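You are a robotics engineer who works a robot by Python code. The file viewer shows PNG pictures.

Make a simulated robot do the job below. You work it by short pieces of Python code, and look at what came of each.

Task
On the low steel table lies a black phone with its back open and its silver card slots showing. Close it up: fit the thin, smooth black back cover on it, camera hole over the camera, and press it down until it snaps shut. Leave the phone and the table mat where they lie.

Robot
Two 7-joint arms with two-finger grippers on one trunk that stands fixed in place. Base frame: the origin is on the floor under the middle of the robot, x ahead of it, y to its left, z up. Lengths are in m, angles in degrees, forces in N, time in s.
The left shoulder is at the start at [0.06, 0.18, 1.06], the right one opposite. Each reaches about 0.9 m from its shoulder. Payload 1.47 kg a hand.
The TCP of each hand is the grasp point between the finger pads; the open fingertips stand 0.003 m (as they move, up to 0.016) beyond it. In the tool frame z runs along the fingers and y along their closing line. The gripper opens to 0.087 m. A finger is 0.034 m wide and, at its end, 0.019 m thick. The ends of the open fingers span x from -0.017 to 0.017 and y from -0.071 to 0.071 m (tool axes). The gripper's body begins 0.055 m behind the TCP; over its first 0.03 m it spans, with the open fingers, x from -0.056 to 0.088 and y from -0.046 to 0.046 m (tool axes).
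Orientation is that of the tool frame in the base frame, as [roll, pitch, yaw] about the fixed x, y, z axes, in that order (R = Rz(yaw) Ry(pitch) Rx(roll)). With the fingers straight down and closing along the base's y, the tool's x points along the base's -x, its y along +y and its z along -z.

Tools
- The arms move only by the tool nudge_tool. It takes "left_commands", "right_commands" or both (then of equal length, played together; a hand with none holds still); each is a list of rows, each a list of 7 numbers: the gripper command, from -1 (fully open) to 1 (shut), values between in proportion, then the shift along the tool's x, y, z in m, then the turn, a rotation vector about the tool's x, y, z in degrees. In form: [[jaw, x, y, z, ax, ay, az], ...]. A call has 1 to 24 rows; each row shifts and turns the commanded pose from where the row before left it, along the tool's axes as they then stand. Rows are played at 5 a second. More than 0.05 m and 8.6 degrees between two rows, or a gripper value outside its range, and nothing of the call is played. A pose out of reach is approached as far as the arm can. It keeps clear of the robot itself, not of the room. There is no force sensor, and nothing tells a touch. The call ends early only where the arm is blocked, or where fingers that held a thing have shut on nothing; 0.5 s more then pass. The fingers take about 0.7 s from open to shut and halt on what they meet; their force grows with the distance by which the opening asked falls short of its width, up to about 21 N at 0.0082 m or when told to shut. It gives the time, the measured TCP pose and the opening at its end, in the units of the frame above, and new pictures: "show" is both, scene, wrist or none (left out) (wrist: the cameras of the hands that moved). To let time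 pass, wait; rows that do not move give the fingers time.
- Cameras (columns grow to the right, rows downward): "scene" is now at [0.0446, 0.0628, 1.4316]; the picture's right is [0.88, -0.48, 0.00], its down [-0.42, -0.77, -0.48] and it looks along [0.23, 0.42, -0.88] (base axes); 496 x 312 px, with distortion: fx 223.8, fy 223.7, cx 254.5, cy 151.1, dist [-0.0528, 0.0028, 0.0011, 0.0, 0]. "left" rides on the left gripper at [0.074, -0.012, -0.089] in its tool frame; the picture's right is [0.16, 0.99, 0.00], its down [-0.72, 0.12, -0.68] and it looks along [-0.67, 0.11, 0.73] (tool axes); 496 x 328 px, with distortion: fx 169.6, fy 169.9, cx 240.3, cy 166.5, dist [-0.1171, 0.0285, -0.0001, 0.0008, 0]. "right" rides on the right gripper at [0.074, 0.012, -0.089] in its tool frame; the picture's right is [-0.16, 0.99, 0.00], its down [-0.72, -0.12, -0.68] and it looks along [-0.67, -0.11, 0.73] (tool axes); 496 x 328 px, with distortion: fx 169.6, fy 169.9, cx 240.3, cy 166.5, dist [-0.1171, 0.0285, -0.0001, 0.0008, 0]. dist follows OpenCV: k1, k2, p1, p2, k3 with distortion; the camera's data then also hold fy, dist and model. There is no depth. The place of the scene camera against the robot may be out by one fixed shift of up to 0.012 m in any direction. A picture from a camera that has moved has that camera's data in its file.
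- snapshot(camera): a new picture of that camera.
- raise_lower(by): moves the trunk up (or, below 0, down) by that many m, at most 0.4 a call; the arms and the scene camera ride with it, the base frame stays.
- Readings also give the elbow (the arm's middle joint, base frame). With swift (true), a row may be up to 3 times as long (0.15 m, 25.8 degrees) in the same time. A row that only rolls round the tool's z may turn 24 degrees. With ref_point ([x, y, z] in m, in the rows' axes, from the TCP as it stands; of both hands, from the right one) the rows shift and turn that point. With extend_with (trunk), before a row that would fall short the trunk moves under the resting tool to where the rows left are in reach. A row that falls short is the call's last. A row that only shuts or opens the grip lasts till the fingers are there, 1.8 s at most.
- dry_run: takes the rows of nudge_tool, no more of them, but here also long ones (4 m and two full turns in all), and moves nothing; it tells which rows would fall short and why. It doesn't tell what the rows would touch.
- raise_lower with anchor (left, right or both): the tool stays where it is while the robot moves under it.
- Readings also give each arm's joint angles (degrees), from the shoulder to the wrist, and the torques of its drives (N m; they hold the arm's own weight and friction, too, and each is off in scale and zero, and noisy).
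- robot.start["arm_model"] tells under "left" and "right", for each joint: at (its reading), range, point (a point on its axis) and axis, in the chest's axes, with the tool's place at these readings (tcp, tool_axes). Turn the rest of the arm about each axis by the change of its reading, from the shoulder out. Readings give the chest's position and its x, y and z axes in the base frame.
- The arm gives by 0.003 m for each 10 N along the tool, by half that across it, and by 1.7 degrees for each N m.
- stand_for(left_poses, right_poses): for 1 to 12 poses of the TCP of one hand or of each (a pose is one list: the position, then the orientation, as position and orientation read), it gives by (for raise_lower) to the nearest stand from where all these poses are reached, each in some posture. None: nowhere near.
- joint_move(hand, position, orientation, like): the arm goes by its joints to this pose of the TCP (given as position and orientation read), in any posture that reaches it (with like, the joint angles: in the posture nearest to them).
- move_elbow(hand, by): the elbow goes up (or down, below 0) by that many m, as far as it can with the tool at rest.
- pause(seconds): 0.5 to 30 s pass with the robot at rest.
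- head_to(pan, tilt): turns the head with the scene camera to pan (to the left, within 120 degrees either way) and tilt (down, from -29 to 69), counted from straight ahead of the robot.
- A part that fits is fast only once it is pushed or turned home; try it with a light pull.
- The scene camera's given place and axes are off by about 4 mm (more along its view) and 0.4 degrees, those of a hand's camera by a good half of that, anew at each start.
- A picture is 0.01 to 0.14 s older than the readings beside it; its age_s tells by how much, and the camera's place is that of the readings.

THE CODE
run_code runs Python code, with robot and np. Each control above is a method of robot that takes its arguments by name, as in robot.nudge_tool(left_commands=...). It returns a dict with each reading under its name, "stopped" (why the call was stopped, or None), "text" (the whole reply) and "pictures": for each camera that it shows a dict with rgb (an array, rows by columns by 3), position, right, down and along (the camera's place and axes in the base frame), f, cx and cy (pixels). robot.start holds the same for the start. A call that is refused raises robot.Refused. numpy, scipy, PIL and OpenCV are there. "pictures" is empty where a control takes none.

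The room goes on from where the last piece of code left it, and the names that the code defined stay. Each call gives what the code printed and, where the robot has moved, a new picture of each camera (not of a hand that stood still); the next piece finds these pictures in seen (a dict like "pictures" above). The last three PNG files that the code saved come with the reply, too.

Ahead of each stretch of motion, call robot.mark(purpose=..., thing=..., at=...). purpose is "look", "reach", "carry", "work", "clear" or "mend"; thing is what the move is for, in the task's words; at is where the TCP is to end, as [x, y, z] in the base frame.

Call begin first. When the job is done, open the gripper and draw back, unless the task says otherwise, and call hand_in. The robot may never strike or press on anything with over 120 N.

Request:
begin()

```text
The code runs in /workdir/runs/start0.
time: 0.0
left_position: [0.0691, 0.5816, 0.7219]
left_orientation: [-180.0, 0.0, 180.0]
left_width: 0.0869
left_joint angles: [88.8, 34.4, -0.1, 117.5, -2.4, 8.1, -86.5]
left_joint torques: [0.93, -14.28, 0.36, -2.58, 0.16, 0.17, 0.01]
left_elbow: [0.0642, 0.5, 1.241]
right_position: [0.4599, 0.0681, 0.7413]
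right_orientation: [179.9, 0.0, -179.9]
right_width: 0.0867
right_joint angles: [-40.3, 67.0, -17.9, 104.8, -1.7, 20.0, 33.2]
right_joint torques: [-6.96, -30.1, 0.83, -6.02, 0.08, -0.19, -0.02]
right_elbow: [0.3341, -0.0087, 1.2389]
trunk travel left (down, up): [-0.059, 0.171]
chest position: [0.0291, -0.0007, 1.0603]
chest axes: [[1.0, 0.0, 0.0], [0.0, 1.0, 0.0], [0.0, 0.0, 1.0]]
head pan, tilt: [61.1, 61.2]
at 0 s; pictures: scene, right, left
```

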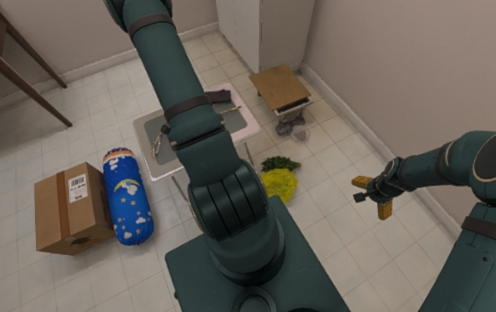

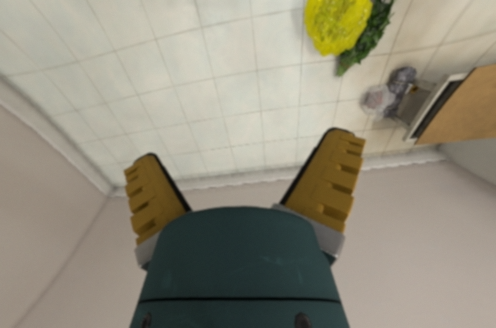

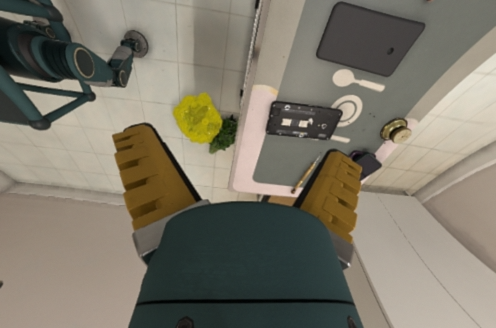

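```python
import cv2, json
from PIL import Image
st=robot.start
print(st.keys())
for k,p in st['pictures'].items():
    print(k,{a:b for a,b in p.items() if a!='rgb'})
print(st['arm_model'])
def save(p,name,s=3,crop=None):
    im=p['rgb'] if isinstance(p,dict) else p
    if crop: im=im[crop[1]:crop[3],crop[0]:crop[2]]
    Image.fromarray(cv2.resize(im,None,fx=s,fy=s,interpolation=cv2.INTER_CUBIC)).save(name)
save(st['pictures']['left'],'l.png',3)
save(st['pictures']['scene'],'s.png',6,(110,50,310,220))
```

```text
dict_keys(['stopped', 'text', 'time', 'left_position', 'left_orientation', 'left_width', 'left_joint angles', 'left_joint torques', 'left_elbow', 'right_position', 'right_orientation', 'right_width', 'right_joint angles', 'right_joint torques', 'right_elbow', 'trunk travel left (down, up)', 'chest position', 'chest axes', 'head pan, tilt', 'pictures', 'arm_model'])
scene {'position': array([0.0446, 0.0628, 1.4316]), 'right': array([ 0.8758, -0.4826,  0.    ]), 'down': array([-0.4227, -0.7672, -0.4824]), 'along': array([ 0.2328,  0.4225, -0.8759]), 'f': 223.8, 'cx': 254.5, 'cy': 151.1, 'fy': 223.7, 'dist': array([-0.0528,  0.0028,  0.0011,  0.    ,  0.    ]), 'model': 'radial', 'age_s': 0.096}
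right {'position': array([0.3871, 0.0806, 0.8306]), 'right': array([ 0.1573,  0.9875, -0.001 ]), 'down': array([ 0.7244, -0.1147,  0.6797]), 'along': array([ 0.6712, -0.1076, -0.7334]), 'f': 169.6, 'cx': 240.3, 'cy': 166.5, 'fy': 169.9, 'dist': array([-1.171e-01,  2.850e-02, -1.000e-04,  8.000e-04,  0.000e+00]), 'model': 'radial', 'age_s': 0.079}
left {'position': array([-0.0055,  0.5703,  0.811 ]), 'right': array([-1.582e-01,  9.874e-01, -2.000e-04]), 'down': array([0.7231, 0.116 , 0.6809]), 'along': array([ 0.6724,  0.1076, -0.7323]), 'f': 169.6, 'cx': 240.3, 'cy': 166.5, 'fy': 169.9, 'dist': array([-1.171e-01,  2.850e-02, -1.000e-04,  8.000e-04,  0.000e+00]), 'model': 'radial', 'age_s': 0.091}
{'left': {'at': [88.81, 34.39, -0.09, 117.48, -2.41, 8.09, -86.55], 'range': [[-129.0, 129.0], [-84.0, 118.0], [-147.0, 147.0], [2.0, 147.0], [-164.0, 164.0], [-115.0, 115.0], [-172.0, 172.0]], 'point': [[0.03, 0.1229, -0.1556], [0.03, 0.1797, 0.0], [0.0313, 0.2685, 0.0635], [0.0349, 0.4976, 0.1812], [0.0364, 0.5498, 0.08], [0.0384, 0.5819, -0.1462], [0.0384, 0.5819, -0.2162]], 'axis': [[0.0, 0.3429, 0.9394], [-0.9998, 0.0195, -0.0071], [-0.0117, -0.8134, -0.5816], [-0.9998, 0.0187, -0.0059], [-0.0085, -0.1404, 0.9901], [-0.9982, 0.0602, 0.0], [0.0, 0.0001, 1.0]], 'slides': [False, False, False, False, False, False, False], 'tcp': [0.0384, 0.5819, -0.3386], 'tool_axes': [[-1.0, 0.0, 0.0], [0.0, 1.0, -0.0001], [0.0, -0.0001, -1.0]]}, 'right': {'at': [-40.29, 67.02, -17.87, 104.84, -1.7, 19.99, 33.21], 'range': [[-129.0, 129.0], [-84.0, 118.0], [-147.0, 147.0], [2.0, 147.0], [-164.0, 164.0], [-115.0, 115.0], [-172.0, 172.0]], 'point': [[0.03, -0.1229, -0.1556], [0.03, -0.1797, 0.0], [0.1067, -0.1332, 0.0624], [0.3037, -0.0134, 0.177], [0.3645, 0.0251, 0.0888], [0.4299, 0.0679, -0.1259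], [0.4299, 0.0679, -0.1959]], 'axis': [[0.0, 0.3429, -0.9394], [-0.6467, 0.7165, 0.2615], [0.7022, 0.4254, 0.571], [-0.5241, 0.8516, 0.0102], [0.286, 0.1872, -0.9398], [-0.5477, 0.8367, 0.0], [0.0, 0.0, -1.0]], 'slides': [False, False, False, False, False, False, False], 'tcp': [0.4299, 0.0679, -0.3183], 'tool_axes': [[-1.0, -0.0001, 0.0], [-0.0001, 1.0, 0.0], [0.0, 0.0, -1.0]]}}
at 0 s; pictures: l.png, s.png
```

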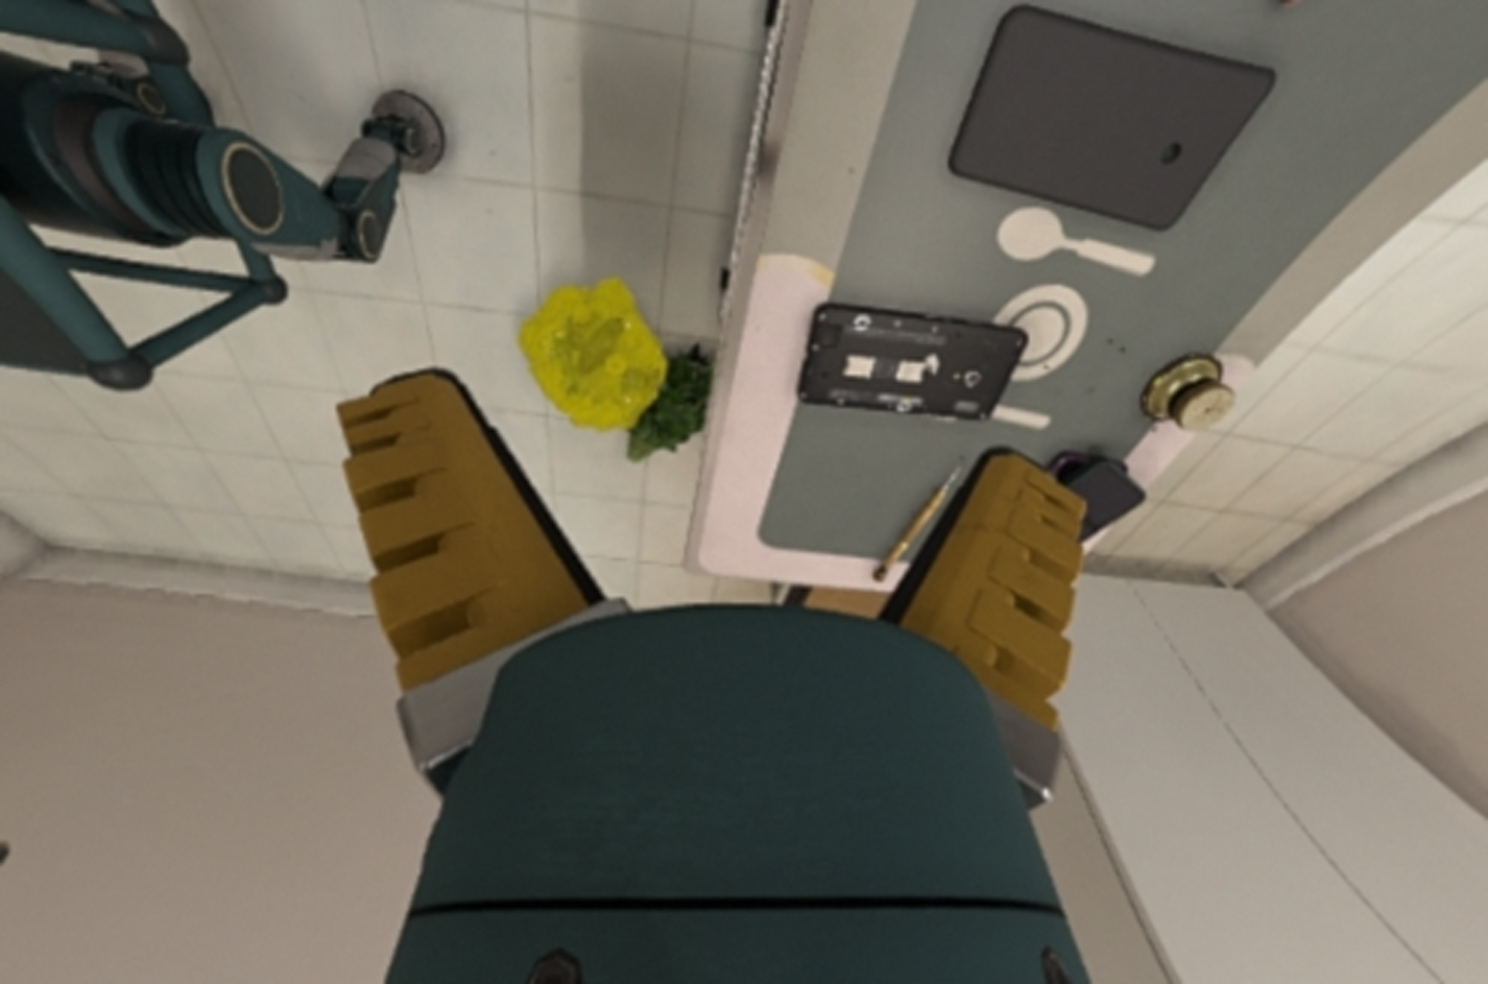

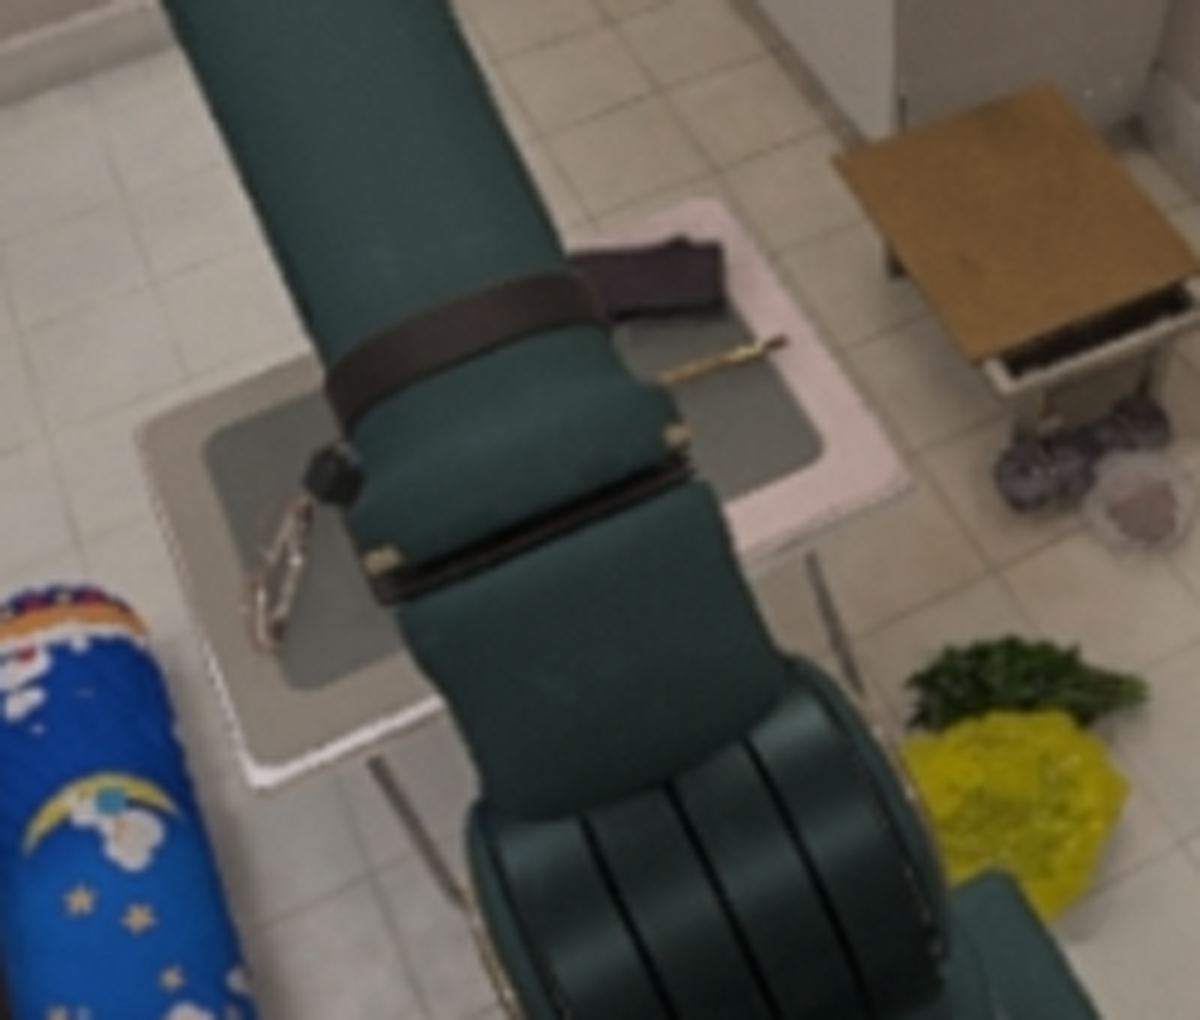

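```python
from scipy.spatial.transform import Rotation as Rot
def KD(p): return np.array([[p['f'],0,p['cx']],[0,p['fy'],p['cy']],[0,0,1.]]),np.array(p['dist'],float)
def CR(p):
    R=np.array([p['right'],p['down'],p['along']],float).T
    u,_,v=np.linalg.svd(R); return u@v
def ray(p,uv):
    K,D=KD(p)
    n=cv2.undistortPointsIter(np.array(uv,float).reshape(-1,1,2),K,D,None,None,(3,100,1e-10)).reshape(-1,2)
    d=np.c_[n,np.ones(len(n))]@CR(p).T
    return d/np.linalg.norm(d,axis=1,keepdims=True)
def onz(p,uv,z):
    d=ray(p,uv); o=np.array(p['position']); return o+d*((z-o[2])/d[:,2])[:,None]
def proj(p,P):
    K,D=KD(p); Q=(np.array(P,float).reshape(-1,3)-p['position'])@CR(p)
    x=Q[:,0]/Q[:,2]; y=Q[:,1]/Q[:,2]; r2=x*x+y*y
    k=1+D[0]*r2+D[1]*r2**2+D[4]*r2**3
    xd=x*k+2*D[2]*x*y+D[3]*(r2+2*x*x); yd=y*k+D[2]*(r2+2*y*y)+2*D[3]*x*y
    return np.c_[K[0,0]*xd+K[0,2],K[1,1]*yd+K[1,2]]
def tri(obs):
    A=np.zeros((3,3));b=np.zeros(3)
    for p,uv in obs:
        d=ray(p,uv)[0];M=np.eye(3)-np.outer(d,d);A+=M;b+=M@p['position']
    X=np.linalg.solve(A,b)
    return X,[np.round(proj(p,X)[0]-uv,1) for p,uv in obs]
def un(x,y,s,o=(0,0)): return np.array([(x+.5)/s-.5+o[0],(y+.5)/s-.5+o[1]])
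L0=st['pictures']['left'];S0=st['pictures']['scene']
for n,a,b in [('pen',(878,578),(787,341)),('mat',(762,541),(824,452)),('table',(694,570),(908,482))]:
    print(n,tri([(L0,un(*a,3)),(S0,un(*b,6,(110,50)))]))
def ortho(p,z,x0,x1,y0,y1,res=0.0004):
    xs=np.arange(x0,x1,res);ys=np.arange(y1,y0,-res)
    X,Y=np.meshgrid(xs,ys)
    uv=proj(p,np.c_[X.ravel(),Y.ravel(),np.full(X.size,z)]).astype(np.float32)
    return cv2.remap(p['rgb'],uv[:,0].reshape(X.shape),uv[:,1].reshape(X.shape),cv2.INTER_CUBIC)
save(L0,'a.png',10,(255,85,365,155))
save(L0,'b.png',8,(305,0,440,90))
```

```text
pen (array([0.35929599, 0.78574701, 0.5001497 ]), [array([0.3, 0.2]), array([0.1, 0.2])])
mat (array([0.33174343, 0.66379696, 0.49501486]), [array([0.7, 0.8]), array([0. , 0.6])])
table (array([0.38025835, 0.60494073, 0.49541134]), [array([0.1, 0.2]), array([-0. ,  0.1])])
at 0 s; pictures: a.png, b.png
```

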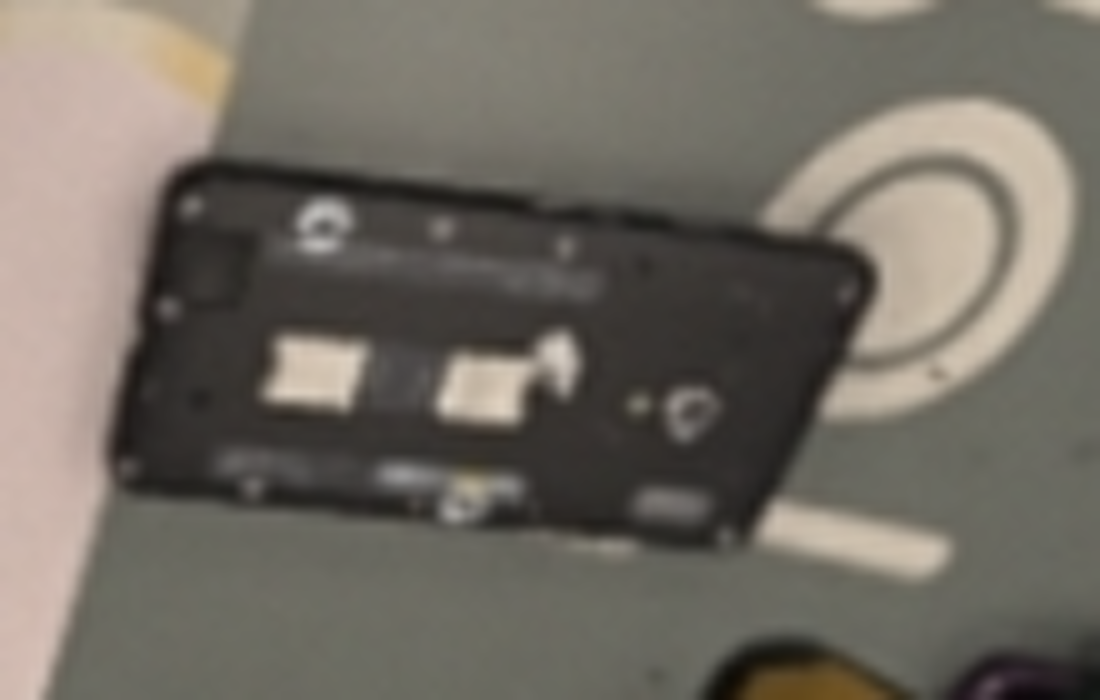

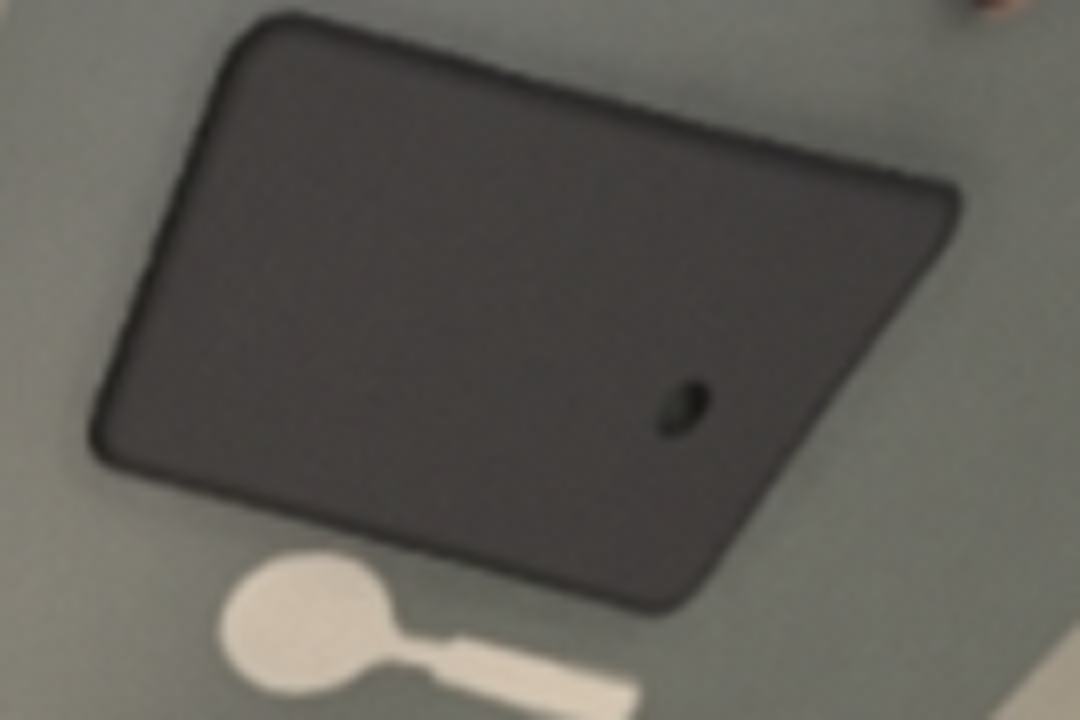

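```python
im=ortho(L0,0.502,-0.1,0.28,0.6,0.92,0.0003)
Image.fromarray(im).save('o.png')
```

```text
at 0 s; pictures: o.png
```

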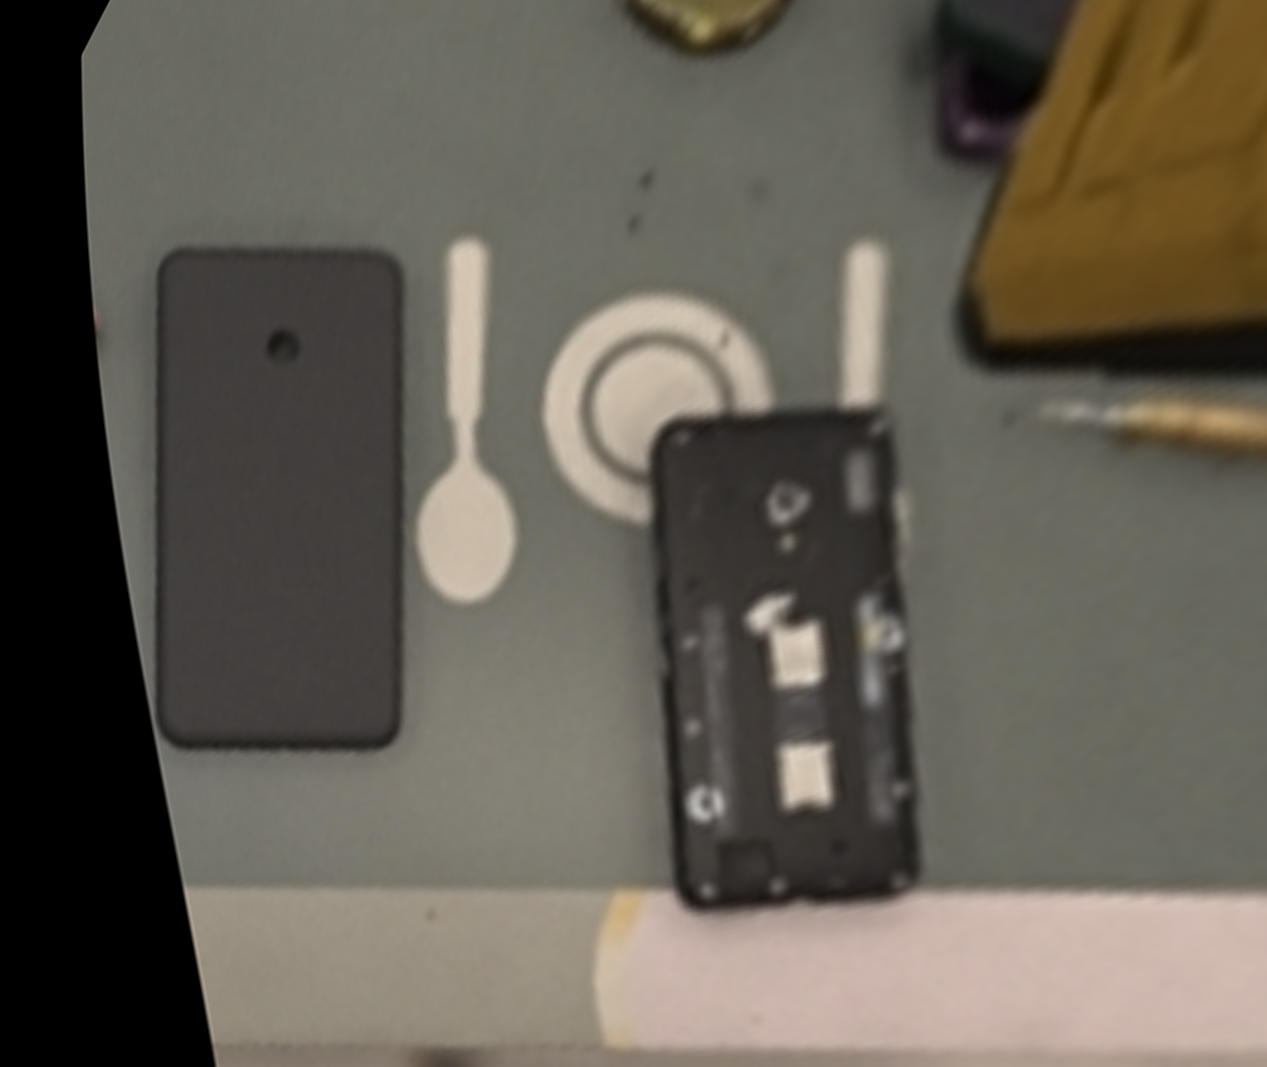

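```python
def Rof(o): return Rot.from_euler('xyz',o,degrees=True)
def rows_to(p0,R0,way,jaw0=None):
    # way: list of (pos,R,jaw) per row
    rows=[];p=np.array(p0,float);R=R0
    for q,Rq,j in way:
        d=R.inv().apply(np.array(q)-p); w=(R.inv()*Rq).as_rotvec(degrees=True)
        rows.append([float(j),*map(float,d),*map(float,w)]); p=np.array(q,float);R=Rq
    return rows
def line(p0,R0,p1,R1,n,j0,j1=None,ease=True):
    j1=j0 if j1 is None else j1
    w=(R0.inv()*R1).as_rotvec(); out=[]
    for i in range(1,n+1):
        t=i/n; s=(0.5*t+0.5*(3*t*t-2*t**3)) if ease else t
        out.append((np.array(p0)+(np.array(p1)-p0)*s,R0*Rot.from_rotvec(w*s),j0+(j1-j0)*t))
    return out
def down(yaw): return Rof([180,0,-90+yaw])
cp=np.array(st['left_position']);cR=Rof(st['left_orientation'])
print(down(0).as_matrix().round(2))
w=line(cp,cR,[0.02,0.72,0.62],down(0),14,-1)
w+=line(w[-1][0],w[-1][1],[-0.016,0.765,0.503],down(0),5,-1)
print(robot.dry_run(left_commands=rows_to(cp,cR,w))['text'])
print(robot.stand_for(left_poses=[[-0.016,0.765,0.503,180,0,-90],[0.135,0.72,0.505,180,0,-86],[0.132,0.78,0.505,180,0,-86]])['text'])
```

```text
[[ 0. -1. -0.]
 [-1. -0. -0.]
 [ 0.  0. -1.]]
every row is in reach
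by: None
at 0 s; pictures: scene
```

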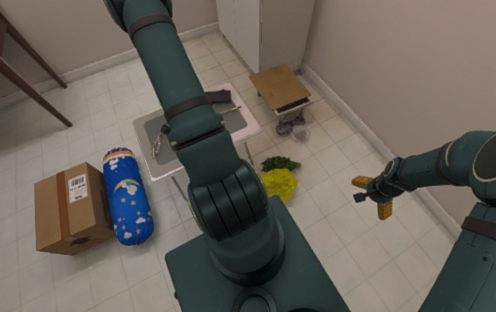

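```python
for P in [[-0.016,0.765,0.503,180,0,-90],[0.135,0.72,0.505,180,0,-86],[0.132,0.78,0.505,180,0,-86],[0.132,0.77,0.515,180,0,-86]]:
    print(P,robot.stand_for(left_poses=[P])['text'])
    w=line(cp,cR,P[:3],Rof(P[3:]),20,-1)
    print(robot.dry_run(left_commands=rows_to(cp,cR,w))['text'])
```

```text
[-0.016, 0.765, 0.503, 180, 0, -90] by: None
every row is in reach
[0.135, 0.72, 0.505, 180, 0, -86] by: 0.0
every row is in reach
[0.132, 0.78, 0.505, 180, 0, -86] by: None
every row is in reach
[0.132, 0.77, 0.515, 180, 0, -86] by: None
every row is in reach
at 0 s; pictures: scene
```

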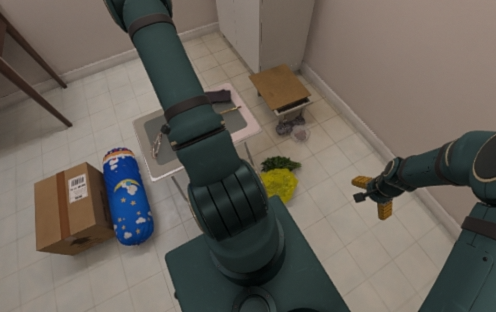

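```python
Rtc=cR.inv().as_matrix()@CR(L0); ttc=cR.inv().apply(L0['position']-cp); print(Rtc,ttc)
def fake(p,R):
    M=R.as_matrix()@Rtc; d=dict(L0); d.update(position=np.array(p)+R.apply(ttc),right=M[:,0],down=M[:,1],along=M[:,2]); return d
def rect(c,yaw,w,l,z):
    a=np.radians(yaw);M=np.array([[np.cos(a),-np.sin(a)],[np.sin(a),np.cos(a)]])
    return np.c_[np.array([[-w,-l],[w,-l],[w,l],[-w,l]])/2@M.T+c,np.full(4,z)]
ims=[]
for P in [[0.01,0.745,0.62],[0.02,0.72,0.65],[0.0,0.735,0.58],[-0.016,0.76,0.54]]:
    f=fake(P,down(0));im=L0['rgb'].copy()
    for r in [rect([-0.016,0.77],0,.074,.15,.502),rect([0.1355,0.722],3.7,.072,.148,.502)]:
        pts=np.concatenate([np.linspace(r[i],r[(i+1)%4],10) for i in range(4)])
        cv2.polylines(im,[proj(f,pts).astype(np.int32)],True,(255,0,0),1)
    ims.append(im)
Image.fromarray(np.vstack([np.hstack(ims[:2]),np.hstack(ims[2:])])).save('o.png')
```

```text
[[ 1.58209646e-01 -7.23093237e-01 -6.72388191e-01]
 [ 9.87405524e-01  1.15994975e-01  1.07589482e-01]
 [ 1.96424756e-04 -6.80941508e-01  7.32337780e-01]] [ 0.0746 -0.0113 -0.0891]
at 0 s; pictures: o.png
```

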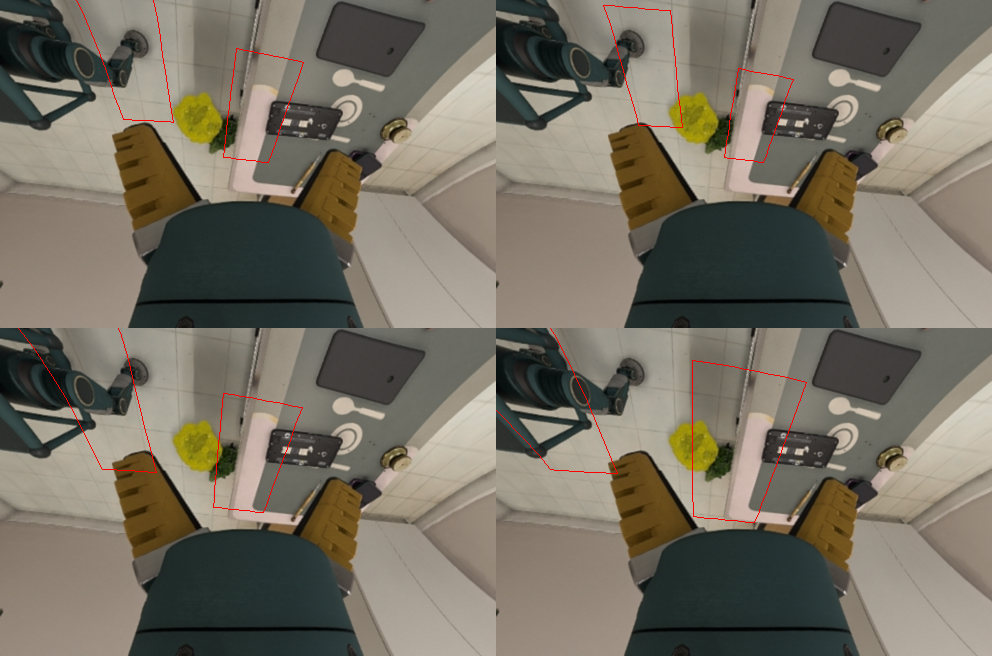

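```python
log=[]
def play(way,show='both'):
    global cp,cR
    r=robot.nudge_tool(left_commands=rows_to(cp,cR,way),show=show)
    cp=np.array(way[-1][0],float);cR=way[-1][1]
    log.append((cp.copy(),cR,r))
    print('cmd',cp.round(4),cR.as_euler('xyz',degrees=True).round(2),'stopped',r['stopped'])
    for k in ['time','left_position','left_orientation','left_width','left_joint angles','left_joint torques','chest position']: print(' ',k,r[k])
    return r
robot.mark(purpose='reach',thing='back cover',at=[-0.016,0.765,0.504])
r1=play(line(cp,cR,[0.02,0.718,0.645],down(0),14,-1))
L1=r1['pictures']['left'];S1=r1['pictures']['scene']
save(L1,'l.png',3)
Image.fromarray(ortho(L1,0.502,-0.1,0.28,0.6,0.92,0.0003)).save('o.png')
```

```text
cmd [0.02  0.718 0.645] [180.   0. -90.] stopped None
  time 3.3
  left_position [0.0191, 0.7193, 0.6462]
  left_orientation [-180.0, 0.1, -89.9]
  left_width 0.0869
  left_joint angles [83.5, 55.4, -17.2, 80.0, 31.3, 28.6, -26.2]
  left_joint torques [0.59, -17.28, -1.25, -4.55, 0.09, 0.21, 0.07]
  chest position [0.029, -0.0008, 1.0603]
at 3 s; pictures: scene, left, l.png, o.png
```

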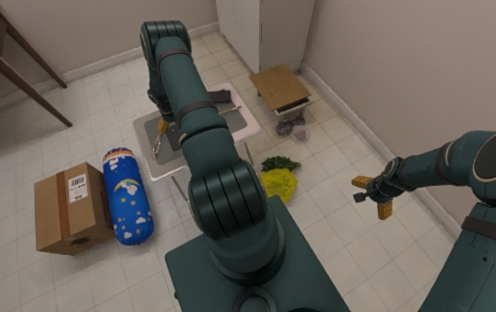

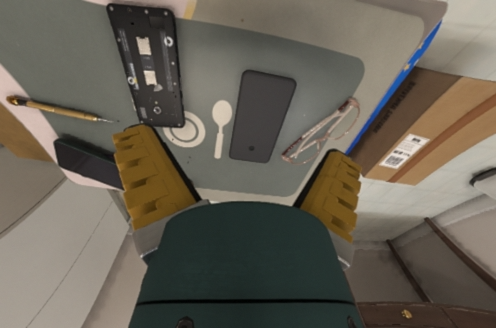

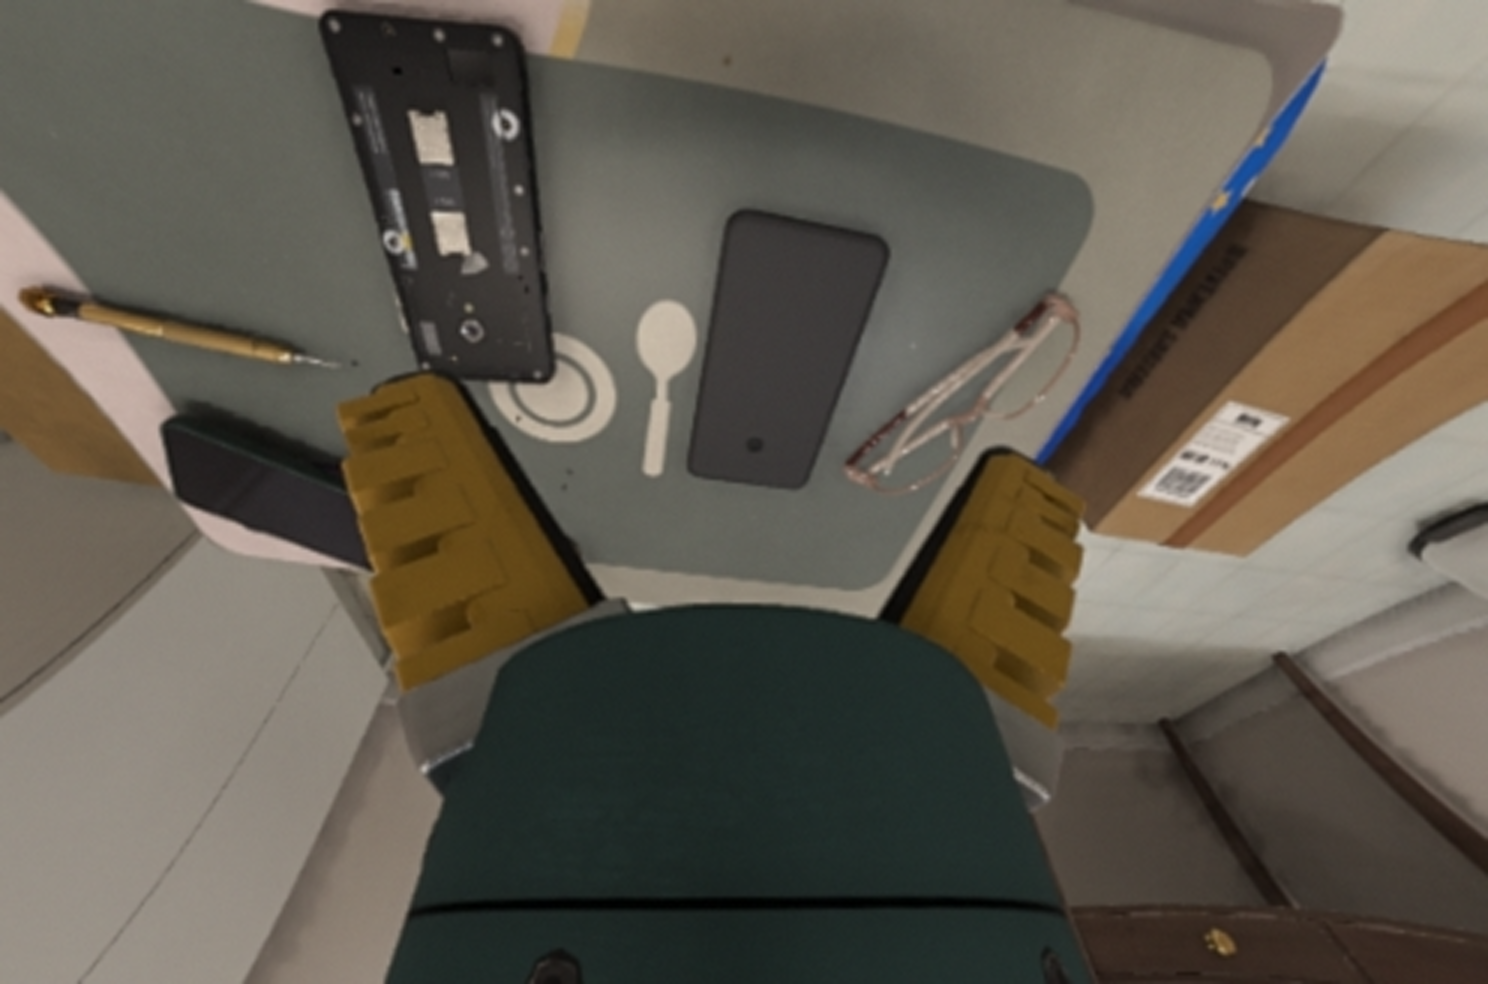

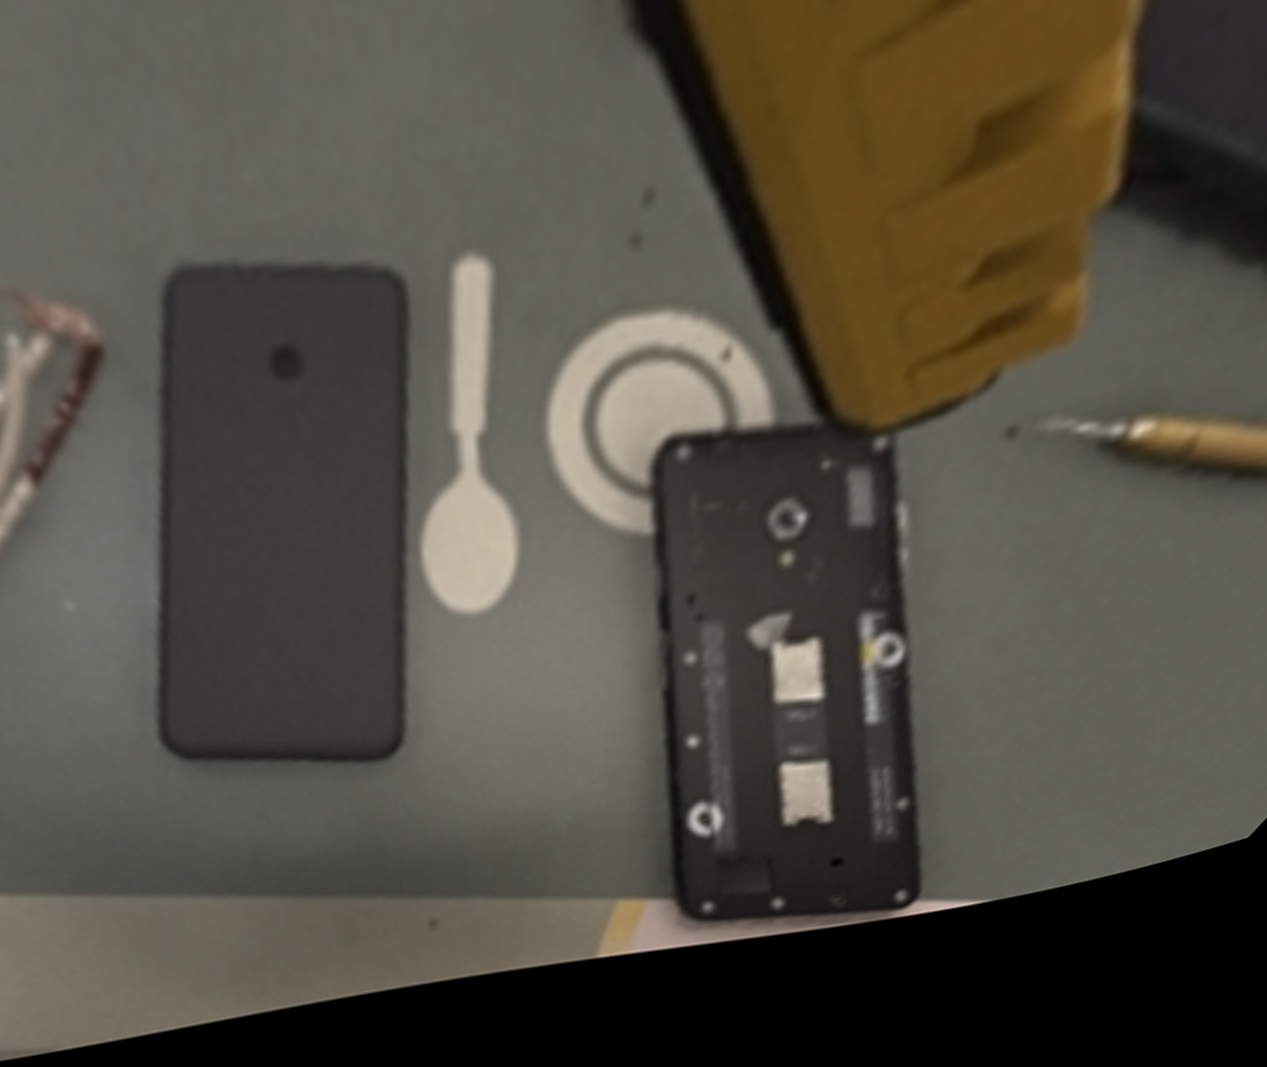

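```python
def avg(cam='left',n=6):
    ps=[robot.snapshot(camera=cam)['pictures'][cam] for _ in range(n)]
    d=dict(ps[-1]); d['f32']=np.mean([p['rgb'].astype(np.float32) for p in ps],0); d['rgb']=d['f32'].round().astype(np.uint8)
    print('pos spread',np.ptp([p['position'] for p in ps],axis=0), d['position'])
    return d
L1=avg();S1=avg('scene',4)
save(L1,'a.png',8,(215,55,375,175))
save(S1,'b.png',12,(125,95,215,185))
save(L1,'c.png',8,(90,0,240,165))
```

```text
pos spread [0. 0. 0.] [0.031  0.6445 0.7334]
pos spread [0. 0. 0.] [0.0445 0.0626 1.4317]
at 3 s; pictures: a.png, b.png, c.png
```

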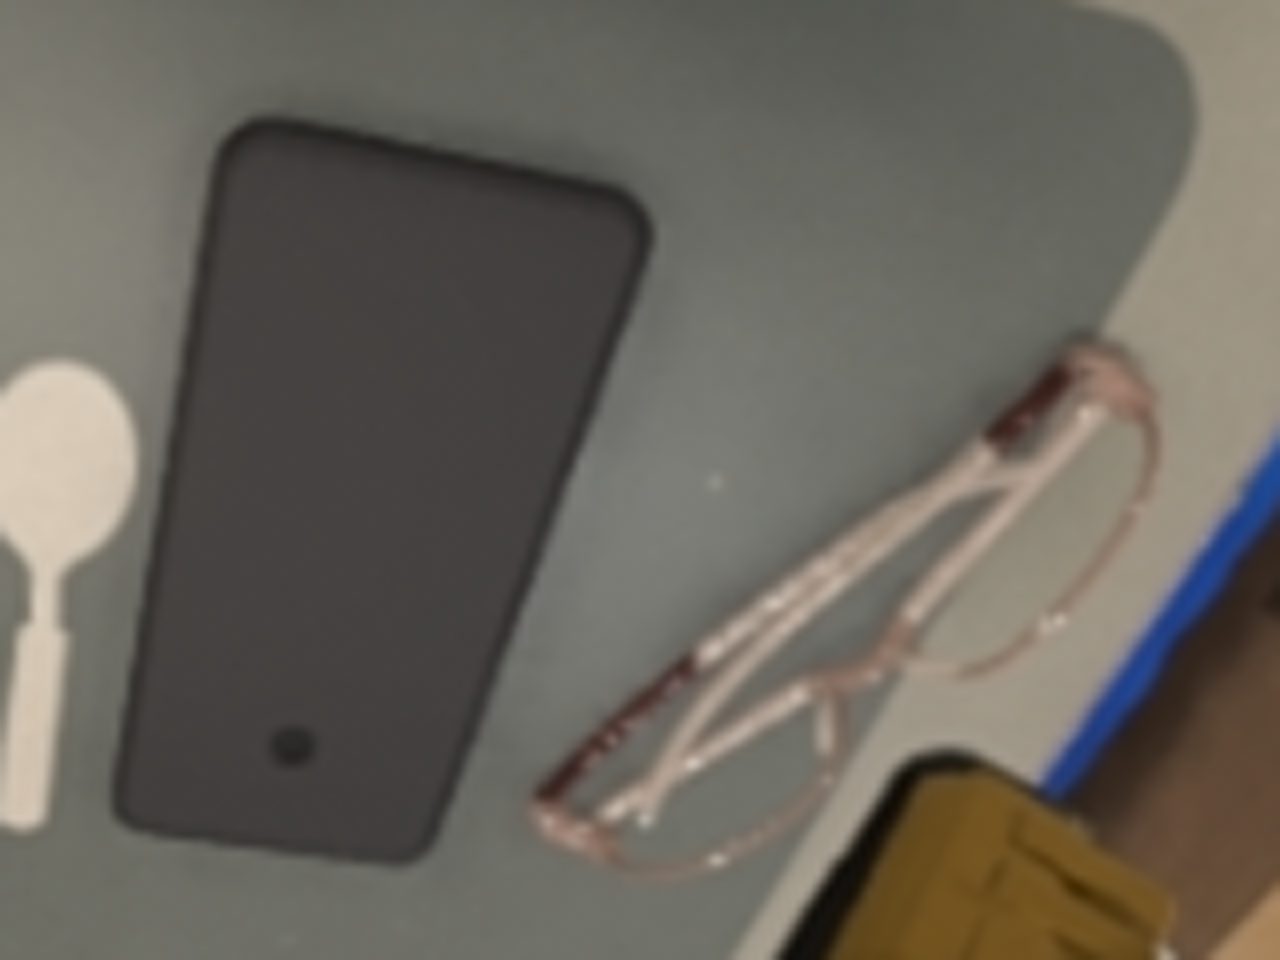

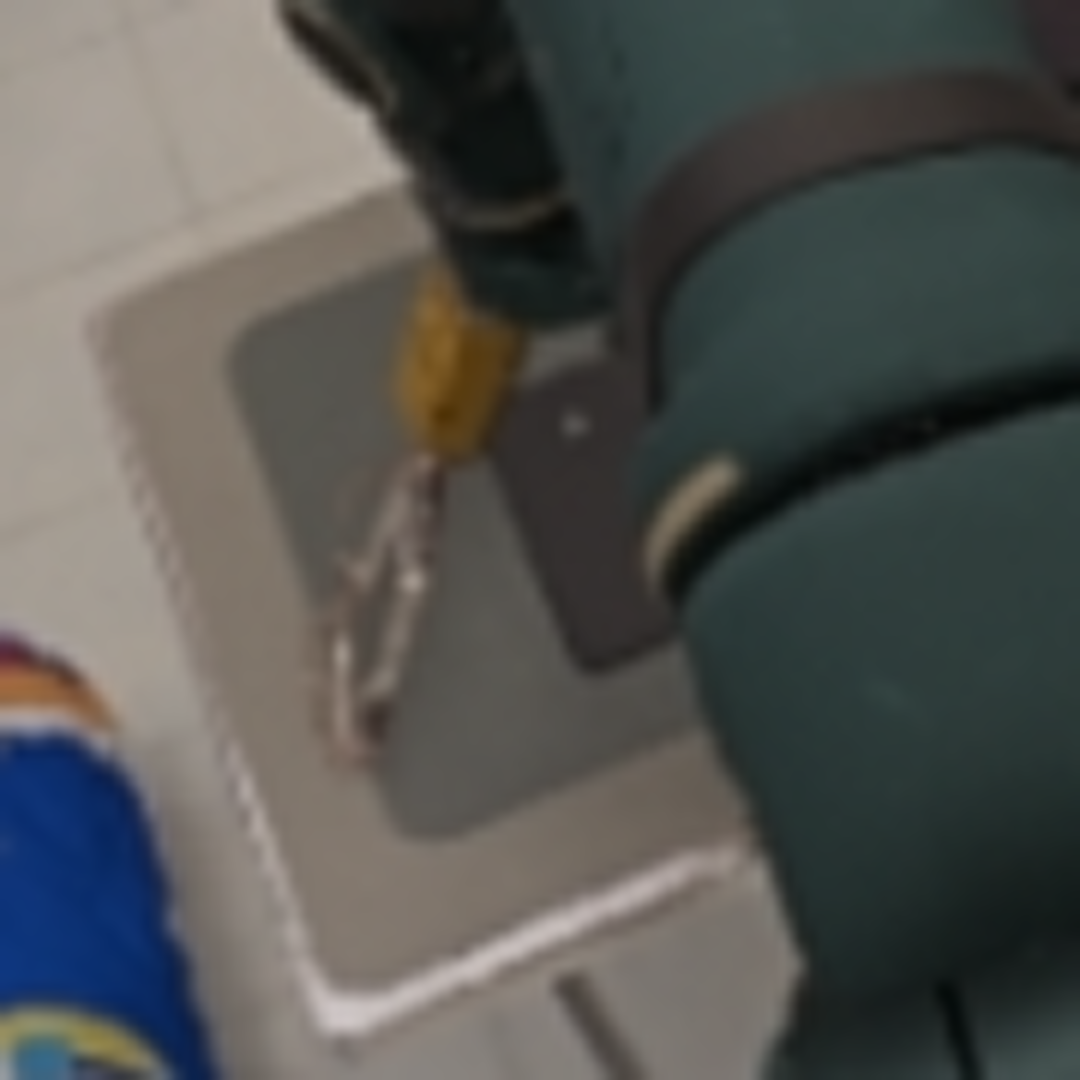

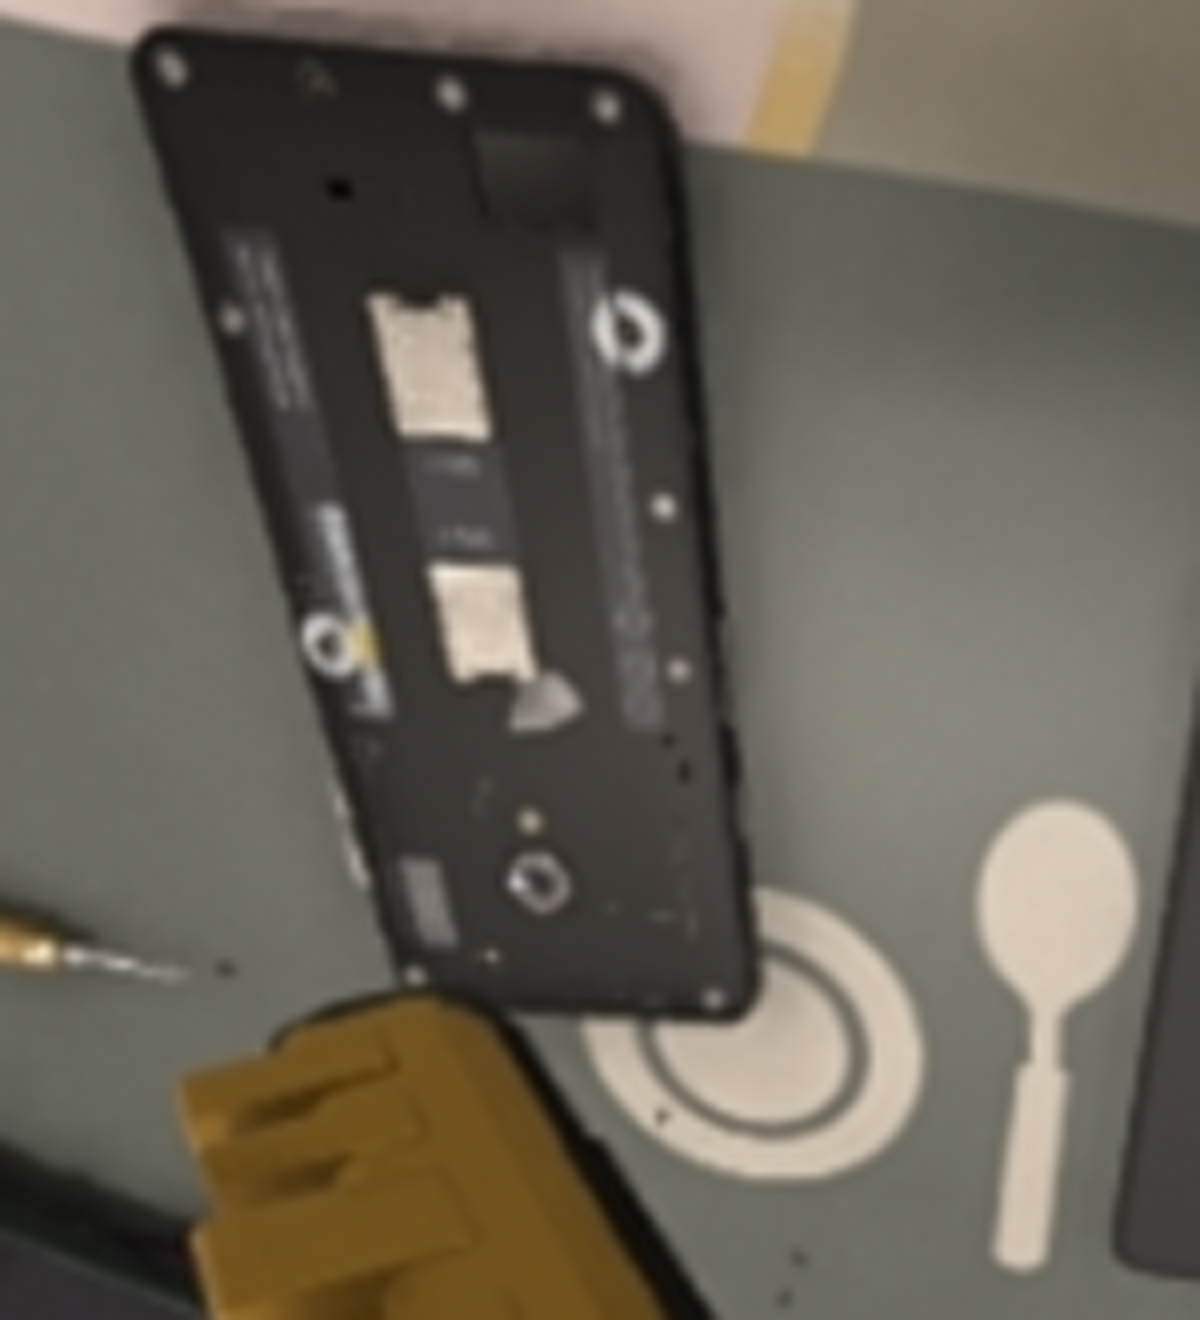

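```python
def jaw(w): return 1-2*w/0.087
r2=play(line(cp,cR,[-0.014,0.755,0.548],down(0),6,-1,jaw(0.082)))
L2=avg()
save(L2,'l.png',3)
Image.fromarray(ortho(L2,0.502,-0.1,0.28,0.6,0.92,0.0003)).save('o.png')
```

```text
cmd [-0.014  0.755  0.548] [180.   0. -90.] stopped None
  time 4.9
  left_position [-0.0124, 0.7546, 0.5463]
  left_orientation [-179.9, -0.5, -90.1]
  left_width 0.0833
  left_joint angles [88.9, 75.6, -18.2, 51.2, 30.3, 37.3, -22.3]
  left_joint torques [1.58, -18.82, -0.95, -4.94, 0.2, 0.12, 0.0]
  chest position [0.0291, -0.0005, 1.0602]
pos spread [0. 0. 0.] [-0.0019  0.6817  0.6369]
at 5 s; pictures: scene, left, l.png, o.png
```

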